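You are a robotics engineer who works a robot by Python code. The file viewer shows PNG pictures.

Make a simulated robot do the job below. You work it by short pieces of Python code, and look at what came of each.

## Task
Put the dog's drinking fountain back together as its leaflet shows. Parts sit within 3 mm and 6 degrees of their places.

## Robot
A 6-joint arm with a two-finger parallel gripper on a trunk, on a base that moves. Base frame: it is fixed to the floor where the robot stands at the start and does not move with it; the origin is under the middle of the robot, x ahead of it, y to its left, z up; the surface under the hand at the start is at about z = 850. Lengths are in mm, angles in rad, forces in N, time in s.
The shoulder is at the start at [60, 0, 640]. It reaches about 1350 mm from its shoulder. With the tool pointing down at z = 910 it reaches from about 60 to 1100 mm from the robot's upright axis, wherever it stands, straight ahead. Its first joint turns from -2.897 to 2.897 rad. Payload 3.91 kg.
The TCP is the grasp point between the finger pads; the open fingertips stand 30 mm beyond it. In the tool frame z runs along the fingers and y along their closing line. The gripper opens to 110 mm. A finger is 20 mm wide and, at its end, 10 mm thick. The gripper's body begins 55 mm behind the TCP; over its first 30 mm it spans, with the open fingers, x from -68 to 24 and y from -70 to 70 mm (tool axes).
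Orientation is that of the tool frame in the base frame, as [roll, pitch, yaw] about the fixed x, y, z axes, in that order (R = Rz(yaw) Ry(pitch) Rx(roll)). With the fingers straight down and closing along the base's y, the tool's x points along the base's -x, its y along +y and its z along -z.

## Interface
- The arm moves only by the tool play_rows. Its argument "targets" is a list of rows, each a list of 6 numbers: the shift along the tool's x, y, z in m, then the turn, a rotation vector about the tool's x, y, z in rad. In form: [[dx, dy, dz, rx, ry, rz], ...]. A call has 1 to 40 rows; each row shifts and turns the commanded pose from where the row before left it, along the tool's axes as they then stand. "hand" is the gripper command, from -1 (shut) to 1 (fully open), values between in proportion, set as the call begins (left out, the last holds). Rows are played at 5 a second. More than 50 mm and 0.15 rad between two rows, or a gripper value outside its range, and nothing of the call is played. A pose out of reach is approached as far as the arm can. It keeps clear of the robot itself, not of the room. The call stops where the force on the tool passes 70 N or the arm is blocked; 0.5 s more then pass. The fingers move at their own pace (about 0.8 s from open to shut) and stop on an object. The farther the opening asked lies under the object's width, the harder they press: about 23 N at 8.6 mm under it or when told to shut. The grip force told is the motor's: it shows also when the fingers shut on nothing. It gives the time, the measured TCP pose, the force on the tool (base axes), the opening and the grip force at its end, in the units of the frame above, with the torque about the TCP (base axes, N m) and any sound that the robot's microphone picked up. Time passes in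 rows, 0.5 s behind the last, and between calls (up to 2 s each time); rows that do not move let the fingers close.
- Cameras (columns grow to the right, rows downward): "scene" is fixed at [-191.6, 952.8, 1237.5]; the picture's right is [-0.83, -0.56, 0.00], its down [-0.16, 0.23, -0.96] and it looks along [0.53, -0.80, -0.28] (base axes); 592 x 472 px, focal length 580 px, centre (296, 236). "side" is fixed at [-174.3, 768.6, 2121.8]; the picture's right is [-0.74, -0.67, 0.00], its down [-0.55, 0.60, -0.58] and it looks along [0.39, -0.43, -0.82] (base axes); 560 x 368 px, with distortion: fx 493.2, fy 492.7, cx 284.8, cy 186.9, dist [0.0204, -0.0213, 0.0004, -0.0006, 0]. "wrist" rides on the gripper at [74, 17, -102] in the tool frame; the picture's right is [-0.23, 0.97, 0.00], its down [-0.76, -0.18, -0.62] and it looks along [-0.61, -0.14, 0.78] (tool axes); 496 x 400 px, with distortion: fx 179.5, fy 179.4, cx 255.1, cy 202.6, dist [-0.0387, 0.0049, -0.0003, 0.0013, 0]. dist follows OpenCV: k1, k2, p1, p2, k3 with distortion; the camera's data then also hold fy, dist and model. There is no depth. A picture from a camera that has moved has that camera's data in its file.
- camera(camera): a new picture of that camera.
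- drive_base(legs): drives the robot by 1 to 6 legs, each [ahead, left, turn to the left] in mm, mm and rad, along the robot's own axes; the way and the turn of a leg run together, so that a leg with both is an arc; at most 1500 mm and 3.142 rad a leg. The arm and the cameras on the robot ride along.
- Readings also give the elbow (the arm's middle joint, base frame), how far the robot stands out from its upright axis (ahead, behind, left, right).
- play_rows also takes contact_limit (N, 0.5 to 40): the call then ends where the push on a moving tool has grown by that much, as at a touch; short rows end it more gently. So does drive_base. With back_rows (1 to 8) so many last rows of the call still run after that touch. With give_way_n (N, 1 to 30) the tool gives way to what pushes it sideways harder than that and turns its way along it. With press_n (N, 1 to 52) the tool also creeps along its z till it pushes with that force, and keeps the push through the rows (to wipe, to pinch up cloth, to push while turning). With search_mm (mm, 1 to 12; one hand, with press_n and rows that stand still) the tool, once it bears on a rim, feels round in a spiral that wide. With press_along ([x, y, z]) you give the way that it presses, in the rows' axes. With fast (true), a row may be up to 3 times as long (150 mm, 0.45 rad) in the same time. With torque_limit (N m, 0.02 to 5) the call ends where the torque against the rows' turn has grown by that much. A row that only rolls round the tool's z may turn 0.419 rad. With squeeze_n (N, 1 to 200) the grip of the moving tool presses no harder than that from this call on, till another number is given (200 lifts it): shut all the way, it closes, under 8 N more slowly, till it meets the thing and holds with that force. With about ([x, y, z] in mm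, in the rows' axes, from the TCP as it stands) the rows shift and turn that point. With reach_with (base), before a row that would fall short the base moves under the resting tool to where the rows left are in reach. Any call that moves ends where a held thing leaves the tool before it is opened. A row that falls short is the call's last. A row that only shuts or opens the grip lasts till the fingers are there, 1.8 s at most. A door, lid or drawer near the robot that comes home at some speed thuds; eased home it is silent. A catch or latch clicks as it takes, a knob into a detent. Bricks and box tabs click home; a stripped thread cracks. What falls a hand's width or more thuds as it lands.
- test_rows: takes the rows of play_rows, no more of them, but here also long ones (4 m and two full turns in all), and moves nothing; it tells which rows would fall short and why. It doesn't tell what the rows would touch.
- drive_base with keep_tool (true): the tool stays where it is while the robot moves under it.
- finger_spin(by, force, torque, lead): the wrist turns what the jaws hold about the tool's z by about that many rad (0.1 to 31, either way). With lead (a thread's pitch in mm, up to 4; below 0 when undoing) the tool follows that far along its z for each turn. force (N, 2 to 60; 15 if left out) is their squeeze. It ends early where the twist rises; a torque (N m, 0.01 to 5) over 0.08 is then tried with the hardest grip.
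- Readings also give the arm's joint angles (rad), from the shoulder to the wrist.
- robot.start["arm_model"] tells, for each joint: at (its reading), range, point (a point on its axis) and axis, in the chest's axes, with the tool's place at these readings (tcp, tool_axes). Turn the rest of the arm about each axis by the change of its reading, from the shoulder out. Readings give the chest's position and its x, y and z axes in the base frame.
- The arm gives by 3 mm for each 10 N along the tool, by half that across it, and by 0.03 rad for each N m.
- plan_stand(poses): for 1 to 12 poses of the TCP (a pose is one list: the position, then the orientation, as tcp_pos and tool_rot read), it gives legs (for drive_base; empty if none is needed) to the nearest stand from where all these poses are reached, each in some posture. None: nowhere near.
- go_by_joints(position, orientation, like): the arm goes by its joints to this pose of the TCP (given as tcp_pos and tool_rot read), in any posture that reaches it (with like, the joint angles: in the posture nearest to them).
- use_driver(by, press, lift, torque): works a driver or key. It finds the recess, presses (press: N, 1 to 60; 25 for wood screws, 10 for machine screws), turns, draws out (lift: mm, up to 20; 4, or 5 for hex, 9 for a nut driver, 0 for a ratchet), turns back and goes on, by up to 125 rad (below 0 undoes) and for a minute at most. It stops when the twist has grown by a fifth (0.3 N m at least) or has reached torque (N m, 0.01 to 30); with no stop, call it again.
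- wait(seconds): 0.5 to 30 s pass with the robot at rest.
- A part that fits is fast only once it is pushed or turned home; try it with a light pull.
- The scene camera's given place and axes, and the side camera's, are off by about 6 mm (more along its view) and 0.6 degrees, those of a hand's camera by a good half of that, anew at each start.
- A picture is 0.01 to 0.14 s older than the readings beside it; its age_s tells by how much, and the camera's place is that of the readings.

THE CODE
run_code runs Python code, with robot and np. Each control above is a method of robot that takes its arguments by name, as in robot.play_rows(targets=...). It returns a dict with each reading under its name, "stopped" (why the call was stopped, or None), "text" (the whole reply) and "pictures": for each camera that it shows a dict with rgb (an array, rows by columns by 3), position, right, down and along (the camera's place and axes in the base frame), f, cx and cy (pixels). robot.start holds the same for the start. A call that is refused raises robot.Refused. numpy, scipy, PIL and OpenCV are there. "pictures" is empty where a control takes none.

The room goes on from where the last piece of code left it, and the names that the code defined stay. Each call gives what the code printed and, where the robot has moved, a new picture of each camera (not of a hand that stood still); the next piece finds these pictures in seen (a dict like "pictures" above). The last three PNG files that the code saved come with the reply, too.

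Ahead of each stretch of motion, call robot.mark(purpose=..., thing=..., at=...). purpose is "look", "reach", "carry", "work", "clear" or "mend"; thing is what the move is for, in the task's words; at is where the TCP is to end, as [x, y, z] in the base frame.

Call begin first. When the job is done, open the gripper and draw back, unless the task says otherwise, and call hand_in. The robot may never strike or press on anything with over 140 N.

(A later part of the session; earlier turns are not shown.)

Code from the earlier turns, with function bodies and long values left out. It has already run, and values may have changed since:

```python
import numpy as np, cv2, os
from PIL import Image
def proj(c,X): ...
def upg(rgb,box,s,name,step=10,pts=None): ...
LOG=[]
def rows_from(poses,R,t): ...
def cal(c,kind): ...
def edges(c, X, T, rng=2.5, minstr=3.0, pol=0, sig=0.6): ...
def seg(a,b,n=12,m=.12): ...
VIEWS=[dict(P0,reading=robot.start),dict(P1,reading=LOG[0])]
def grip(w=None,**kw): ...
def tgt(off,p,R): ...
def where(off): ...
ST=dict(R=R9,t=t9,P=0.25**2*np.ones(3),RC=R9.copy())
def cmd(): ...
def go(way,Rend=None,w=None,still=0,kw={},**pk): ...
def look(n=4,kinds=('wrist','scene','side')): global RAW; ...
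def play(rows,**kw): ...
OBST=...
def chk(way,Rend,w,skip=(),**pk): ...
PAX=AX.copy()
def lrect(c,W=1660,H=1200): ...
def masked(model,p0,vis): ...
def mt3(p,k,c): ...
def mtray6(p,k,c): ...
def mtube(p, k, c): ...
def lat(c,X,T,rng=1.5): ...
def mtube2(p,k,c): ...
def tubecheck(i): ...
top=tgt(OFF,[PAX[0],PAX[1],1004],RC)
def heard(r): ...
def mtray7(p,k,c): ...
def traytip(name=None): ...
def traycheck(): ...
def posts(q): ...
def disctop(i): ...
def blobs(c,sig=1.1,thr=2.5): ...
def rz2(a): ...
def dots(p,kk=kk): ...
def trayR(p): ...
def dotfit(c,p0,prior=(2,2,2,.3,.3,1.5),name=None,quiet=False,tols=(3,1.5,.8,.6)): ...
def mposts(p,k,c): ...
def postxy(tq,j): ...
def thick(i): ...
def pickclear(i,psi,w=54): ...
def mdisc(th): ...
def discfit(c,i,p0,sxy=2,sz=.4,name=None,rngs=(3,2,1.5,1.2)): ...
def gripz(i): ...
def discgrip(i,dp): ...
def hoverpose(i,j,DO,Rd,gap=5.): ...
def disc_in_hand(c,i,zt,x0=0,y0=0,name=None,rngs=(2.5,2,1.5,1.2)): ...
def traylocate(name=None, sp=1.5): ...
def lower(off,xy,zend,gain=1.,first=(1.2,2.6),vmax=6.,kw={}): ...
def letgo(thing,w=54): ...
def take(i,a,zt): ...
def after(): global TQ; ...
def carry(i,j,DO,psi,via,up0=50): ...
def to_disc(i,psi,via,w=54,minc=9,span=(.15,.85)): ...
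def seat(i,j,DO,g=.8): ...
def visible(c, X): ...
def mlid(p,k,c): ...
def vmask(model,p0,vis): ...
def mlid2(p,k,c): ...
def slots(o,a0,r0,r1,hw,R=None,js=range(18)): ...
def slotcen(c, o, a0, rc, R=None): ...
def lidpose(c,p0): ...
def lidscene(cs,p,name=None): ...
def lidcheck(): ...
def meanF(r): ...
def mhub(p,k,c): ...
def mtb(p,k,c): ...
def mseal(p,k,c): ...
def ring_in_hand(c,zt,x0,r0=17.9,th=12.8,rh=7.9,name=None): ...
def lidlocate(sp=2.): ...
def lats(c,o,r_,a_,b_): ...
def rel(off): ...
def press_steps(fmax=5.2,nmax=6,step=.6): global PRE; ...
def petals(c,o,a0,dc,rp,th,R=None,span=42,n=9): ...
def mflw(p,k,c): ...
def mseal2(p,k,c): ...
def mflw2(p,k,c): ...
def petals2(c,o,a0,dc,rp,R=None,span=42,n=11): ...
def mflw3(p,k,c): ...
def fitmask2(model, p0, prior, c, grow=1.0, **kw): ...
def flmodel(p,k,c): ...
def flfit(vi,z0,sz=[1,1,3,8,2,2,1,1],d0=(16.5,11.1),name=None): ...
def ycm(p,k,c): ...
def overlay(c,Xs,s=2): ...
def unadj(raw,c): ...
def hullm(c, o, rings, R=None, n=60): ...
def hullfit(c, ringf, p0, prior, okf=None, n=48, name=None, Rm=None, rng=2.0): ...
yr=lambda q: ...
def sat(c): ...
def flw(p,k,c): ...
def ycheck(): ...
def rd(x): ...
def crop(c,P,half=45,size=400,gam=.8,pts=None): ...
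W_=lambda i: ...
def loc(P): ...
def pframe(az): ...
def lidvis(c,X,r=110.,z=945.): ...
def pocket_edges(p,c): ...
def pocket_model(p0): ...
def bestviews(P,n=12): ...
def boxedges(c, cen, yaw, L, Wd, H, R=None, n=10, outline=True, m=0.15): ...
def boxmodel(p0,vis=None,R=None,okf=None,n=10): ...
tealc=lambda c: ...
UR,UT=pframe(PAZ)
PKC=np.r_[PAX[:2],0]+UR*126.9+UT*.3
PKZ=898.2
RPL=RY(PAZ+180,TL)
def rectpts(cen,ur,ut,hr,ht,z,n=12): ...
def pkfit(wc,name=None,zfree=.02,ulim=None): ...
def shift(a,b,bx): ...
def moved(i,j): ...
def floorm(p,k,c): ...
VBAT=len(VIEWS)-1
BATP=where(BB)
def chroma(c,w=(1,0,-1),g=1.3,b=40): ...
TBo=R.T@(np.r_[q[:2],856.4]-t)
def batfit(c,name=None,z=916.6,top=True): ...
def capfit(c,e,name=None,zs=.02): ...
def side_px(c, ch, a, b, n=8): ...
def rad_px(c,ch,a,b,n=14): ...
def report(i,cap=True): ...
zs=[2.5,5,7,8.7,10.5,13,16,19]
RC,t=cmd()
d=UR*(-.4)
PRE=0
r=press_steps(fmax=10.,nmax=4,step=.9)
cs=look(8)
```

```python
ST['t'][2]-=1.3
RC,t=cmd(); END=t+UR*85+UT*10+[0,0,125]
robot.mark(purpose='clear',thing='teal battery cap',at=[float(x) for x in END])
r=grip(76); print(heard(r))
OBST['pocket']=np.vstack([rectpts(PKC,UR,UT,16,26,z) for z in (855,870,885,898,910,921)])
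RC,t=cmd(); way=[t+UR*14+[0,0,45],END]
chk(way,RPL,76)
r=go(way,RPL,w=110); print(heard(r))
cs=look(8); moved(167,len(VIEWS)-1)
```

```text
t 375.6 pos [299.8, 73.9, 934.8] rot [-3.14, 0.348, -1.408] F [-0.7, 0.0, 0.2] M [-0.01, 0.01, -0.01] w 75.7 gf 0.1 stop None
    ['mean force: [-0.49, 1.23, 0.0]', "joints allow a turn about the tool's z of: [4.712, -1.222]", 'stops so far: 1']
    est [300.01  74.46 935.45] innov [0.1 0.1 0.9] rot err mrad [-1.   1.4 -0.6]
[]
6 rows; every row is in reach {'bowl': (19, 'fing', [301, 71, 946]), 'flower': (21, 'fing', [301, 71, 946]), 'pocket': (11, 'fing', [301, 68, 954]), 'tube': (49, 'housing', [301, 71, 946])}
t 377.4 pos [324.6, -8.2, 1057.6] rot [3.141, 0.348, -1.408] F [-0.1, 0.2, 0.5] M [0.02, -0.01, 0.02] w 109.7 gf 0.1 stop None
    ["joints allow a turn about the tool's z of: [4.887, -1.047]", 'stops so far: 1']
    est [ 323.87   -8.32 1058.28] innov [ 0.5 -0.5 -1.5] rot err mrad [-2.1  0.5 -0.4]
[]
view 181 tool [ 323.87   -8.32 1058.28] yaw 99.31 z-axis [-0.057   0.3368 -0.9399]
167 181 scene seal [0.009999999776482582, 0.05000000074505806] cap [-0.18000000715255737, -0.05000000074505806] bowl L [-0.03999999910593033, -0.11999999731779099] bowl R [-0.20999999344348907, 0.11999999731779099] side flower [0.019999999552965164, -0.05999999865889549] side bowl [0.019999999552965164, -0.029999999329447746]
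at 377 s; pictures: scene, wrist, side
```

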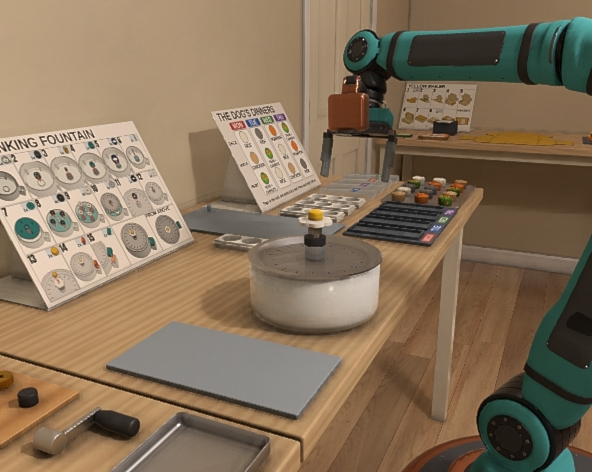

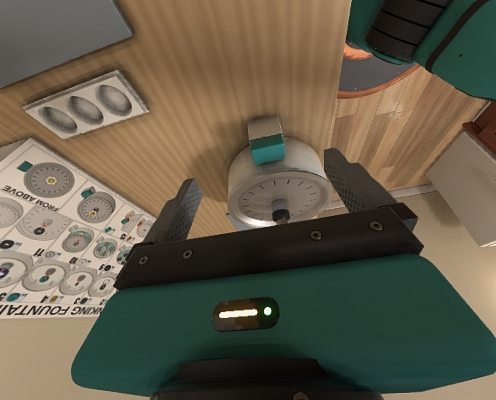

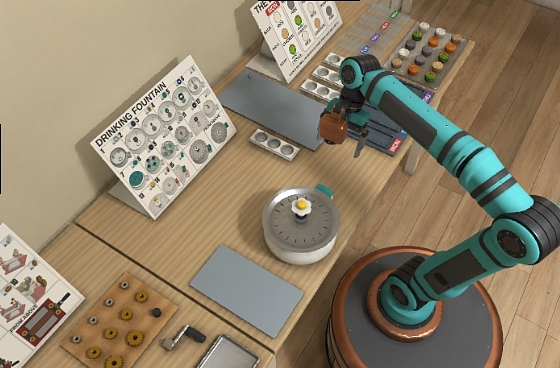

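```python
sc,sd=cs[1],cs[2]
ims=[crop(cs[0],np.r_[PAX[:2],920]+UR*50,120,520),crop(sc,np.r_[PAX[:2],930],110,520),crop(sd,np.r_[PAX[:2],930],125,520)]
Lf=np.mean([lrect(cal(VIEWS[i]['scene'],'scene')).astype(float) for i in range(170,182)],0).astype(np.uint8)[815:1175,825:1625]
top=np.hstack([im[:516,:516] for im in ims]); Lf=cv2.resize(Lf,(top.shape[1],int(Lf.shape[0]*top.shape[1]/Lf.shape[1])))
Image.fromarray(np.vstack([top,Lf])).save('a.png')
s0=robot.start['pictures']
Image.fromarray(np.hstack([cv2.resize(s0['side']['rgb'],None,fx=1.5,fy=1.5),cv2.resize(sd['rgb'],None,fx=1.5,fy=1.5)])).save('b.png')
Image.fromarray(np.hstack([cv2.resize(s0['scene']['rgb'],None,fx=1.4,fy=1.4),cv2.resize(sc['rgb'],None,fx=1.4,fy=1.4)])).save('c.png')
print([(round(x['time']),heard(x)) for x in LOG if heard(x)])
```

```text
Traceback (most recent call last):
  File "code248", line 3, in <module>
    Lf=np.mean([lrect(cal(VIEWS[i]['scene'],'scene')).astype(float) for i in range(170,182)],0).astype(np.uint8)[815:1175,825:1625]
                          ~~~~~~~~^^^^^^^^^
KeyError: 'scene'
at 377 s; pictures: none, as the robot has not moved
```

```python
Lf=np.mean([lrect(cal(VIEWS[i]['scene'],'scene')).astype(float) for i in range(170,182) if 'scene' in VIEWS[i]],0).astype(np.uint8)[815:1175,825:1625]
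top=np.hstack([im[:516,:516] for im in ims]); Lf=cv2.resize(Lf,(top.shape[1],int(Lf.shape[0]*top.shape[1]/Lf.shape[1])))
Image.fromarray(np.vstack([top,Lf])).save('a.png')
s0=robot.start['pictures']
Image.fromarray(np.hstack([cv2.resize(s0['side']['rgb'],None,fx=1.5,fy=1.5),cv2.resize(sd['rgb'],None,fx=1.5,fy=1.5)])).save('b.png')
Image.fromarray(np.hstack([cv2.resize(s0['scene']['rgb'],None,fx=1.4,fy=1.4),cv2.resize(sc['rgb'],None,fx=1.4,fy=1.4)])).save('c.png')
print([(round(x['time']),heard(x)) for x in LOG if heard(x)])
```

```text
[(36, ['heard: snap']), (52, ['heard: snap']), (95, ['heard: snap, pop']), (120, ['heard: snap']), (138, ['heard: pop']), (168, ['heard: snap']), (302, ['heard: snap']), (318, ['heard: snap']), (341, ['heard: snap']), (360, ['heard: snap']), (374, ['heard: snap'])]
at 377 s; pictures: a.png, b.png, c.png
```

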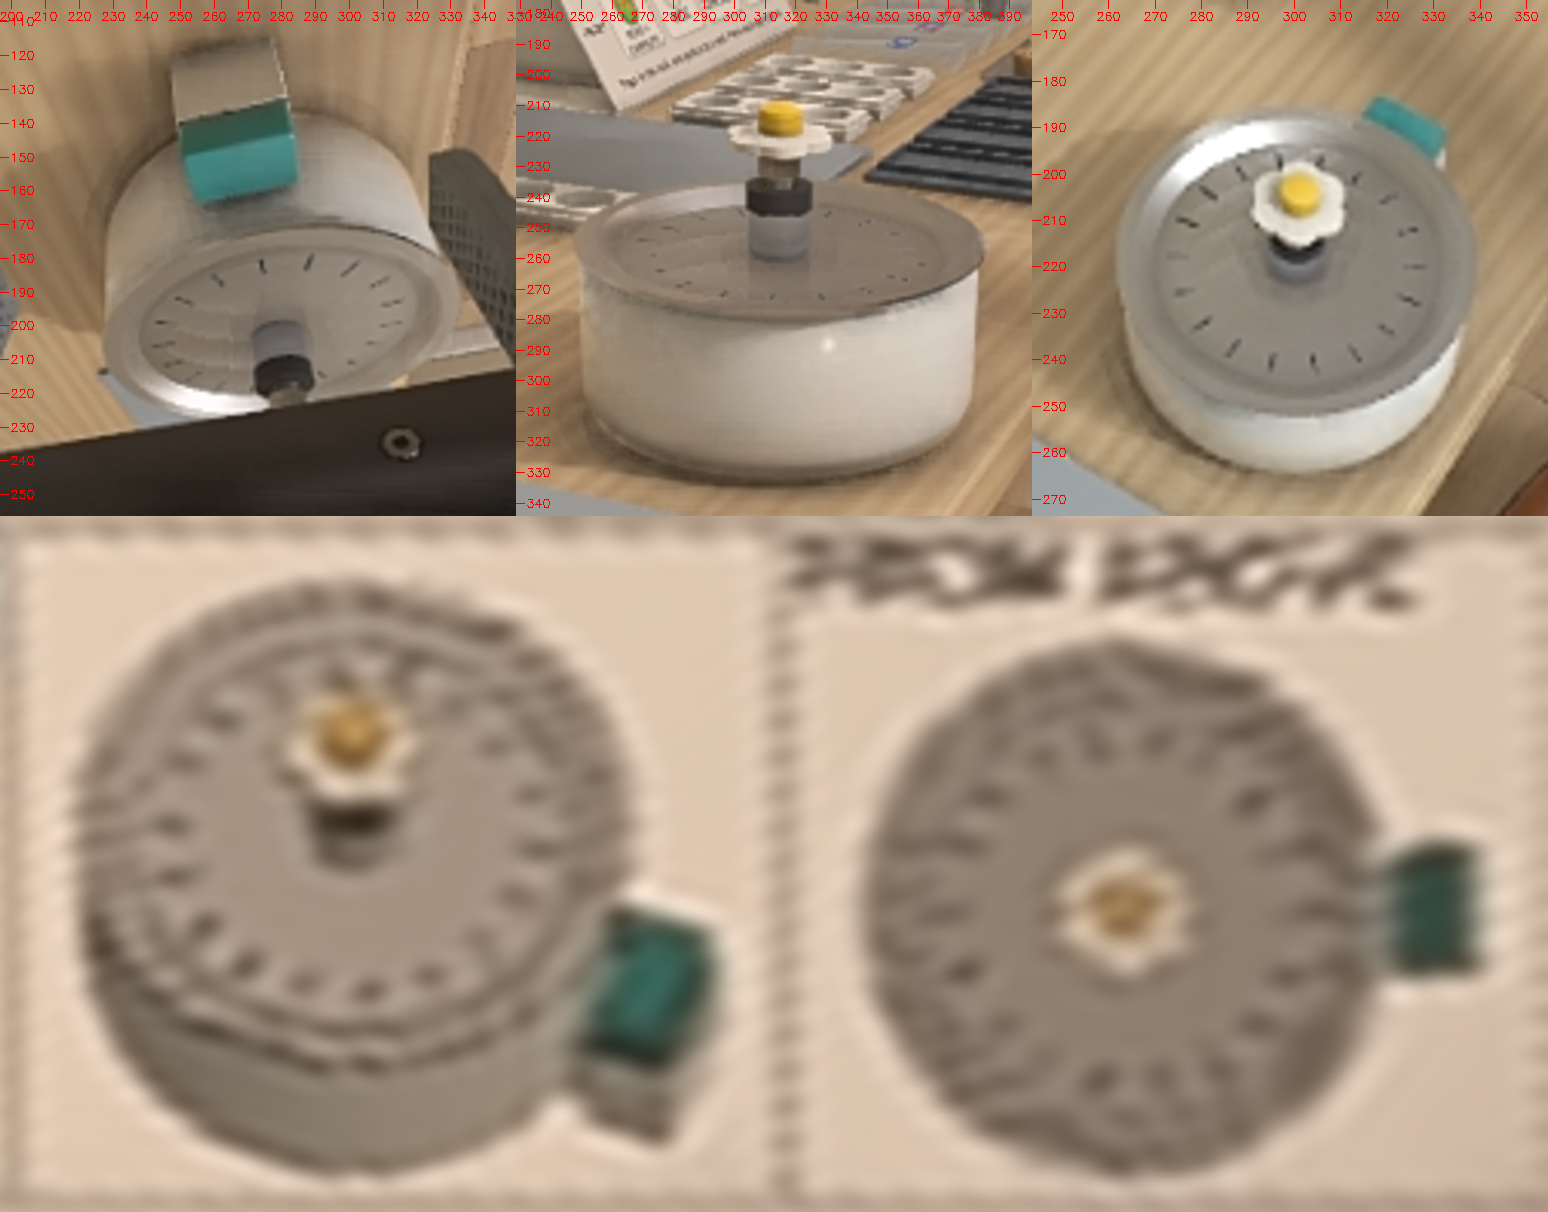

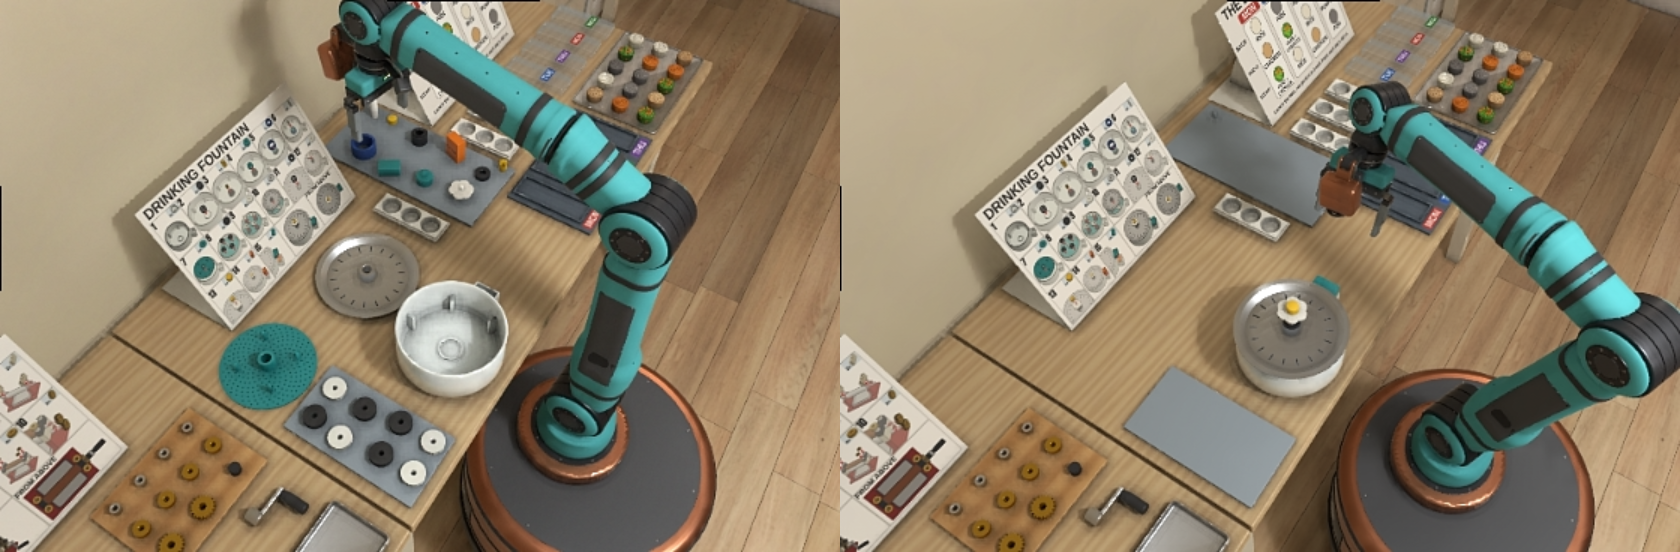

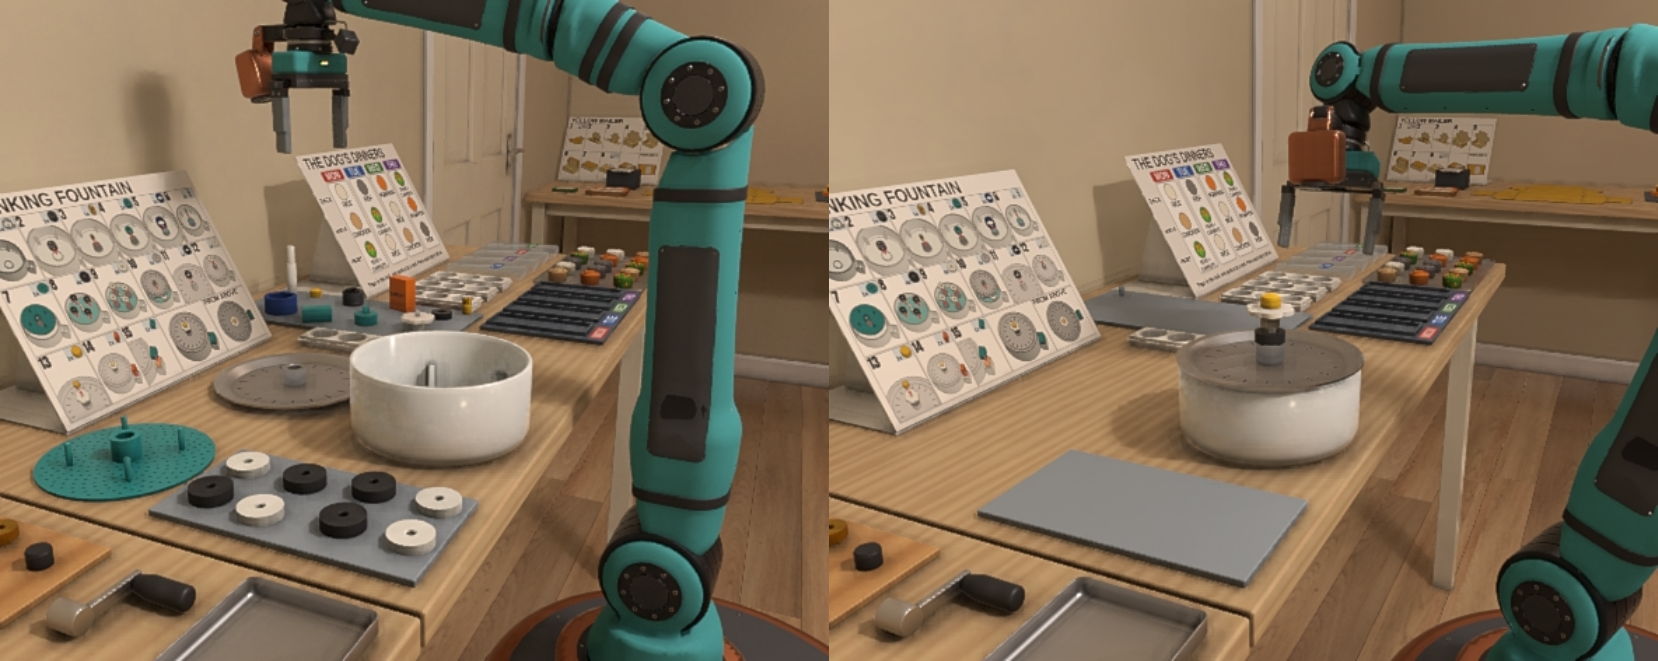

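Request:
hand_in()

```text
Handed in.
```

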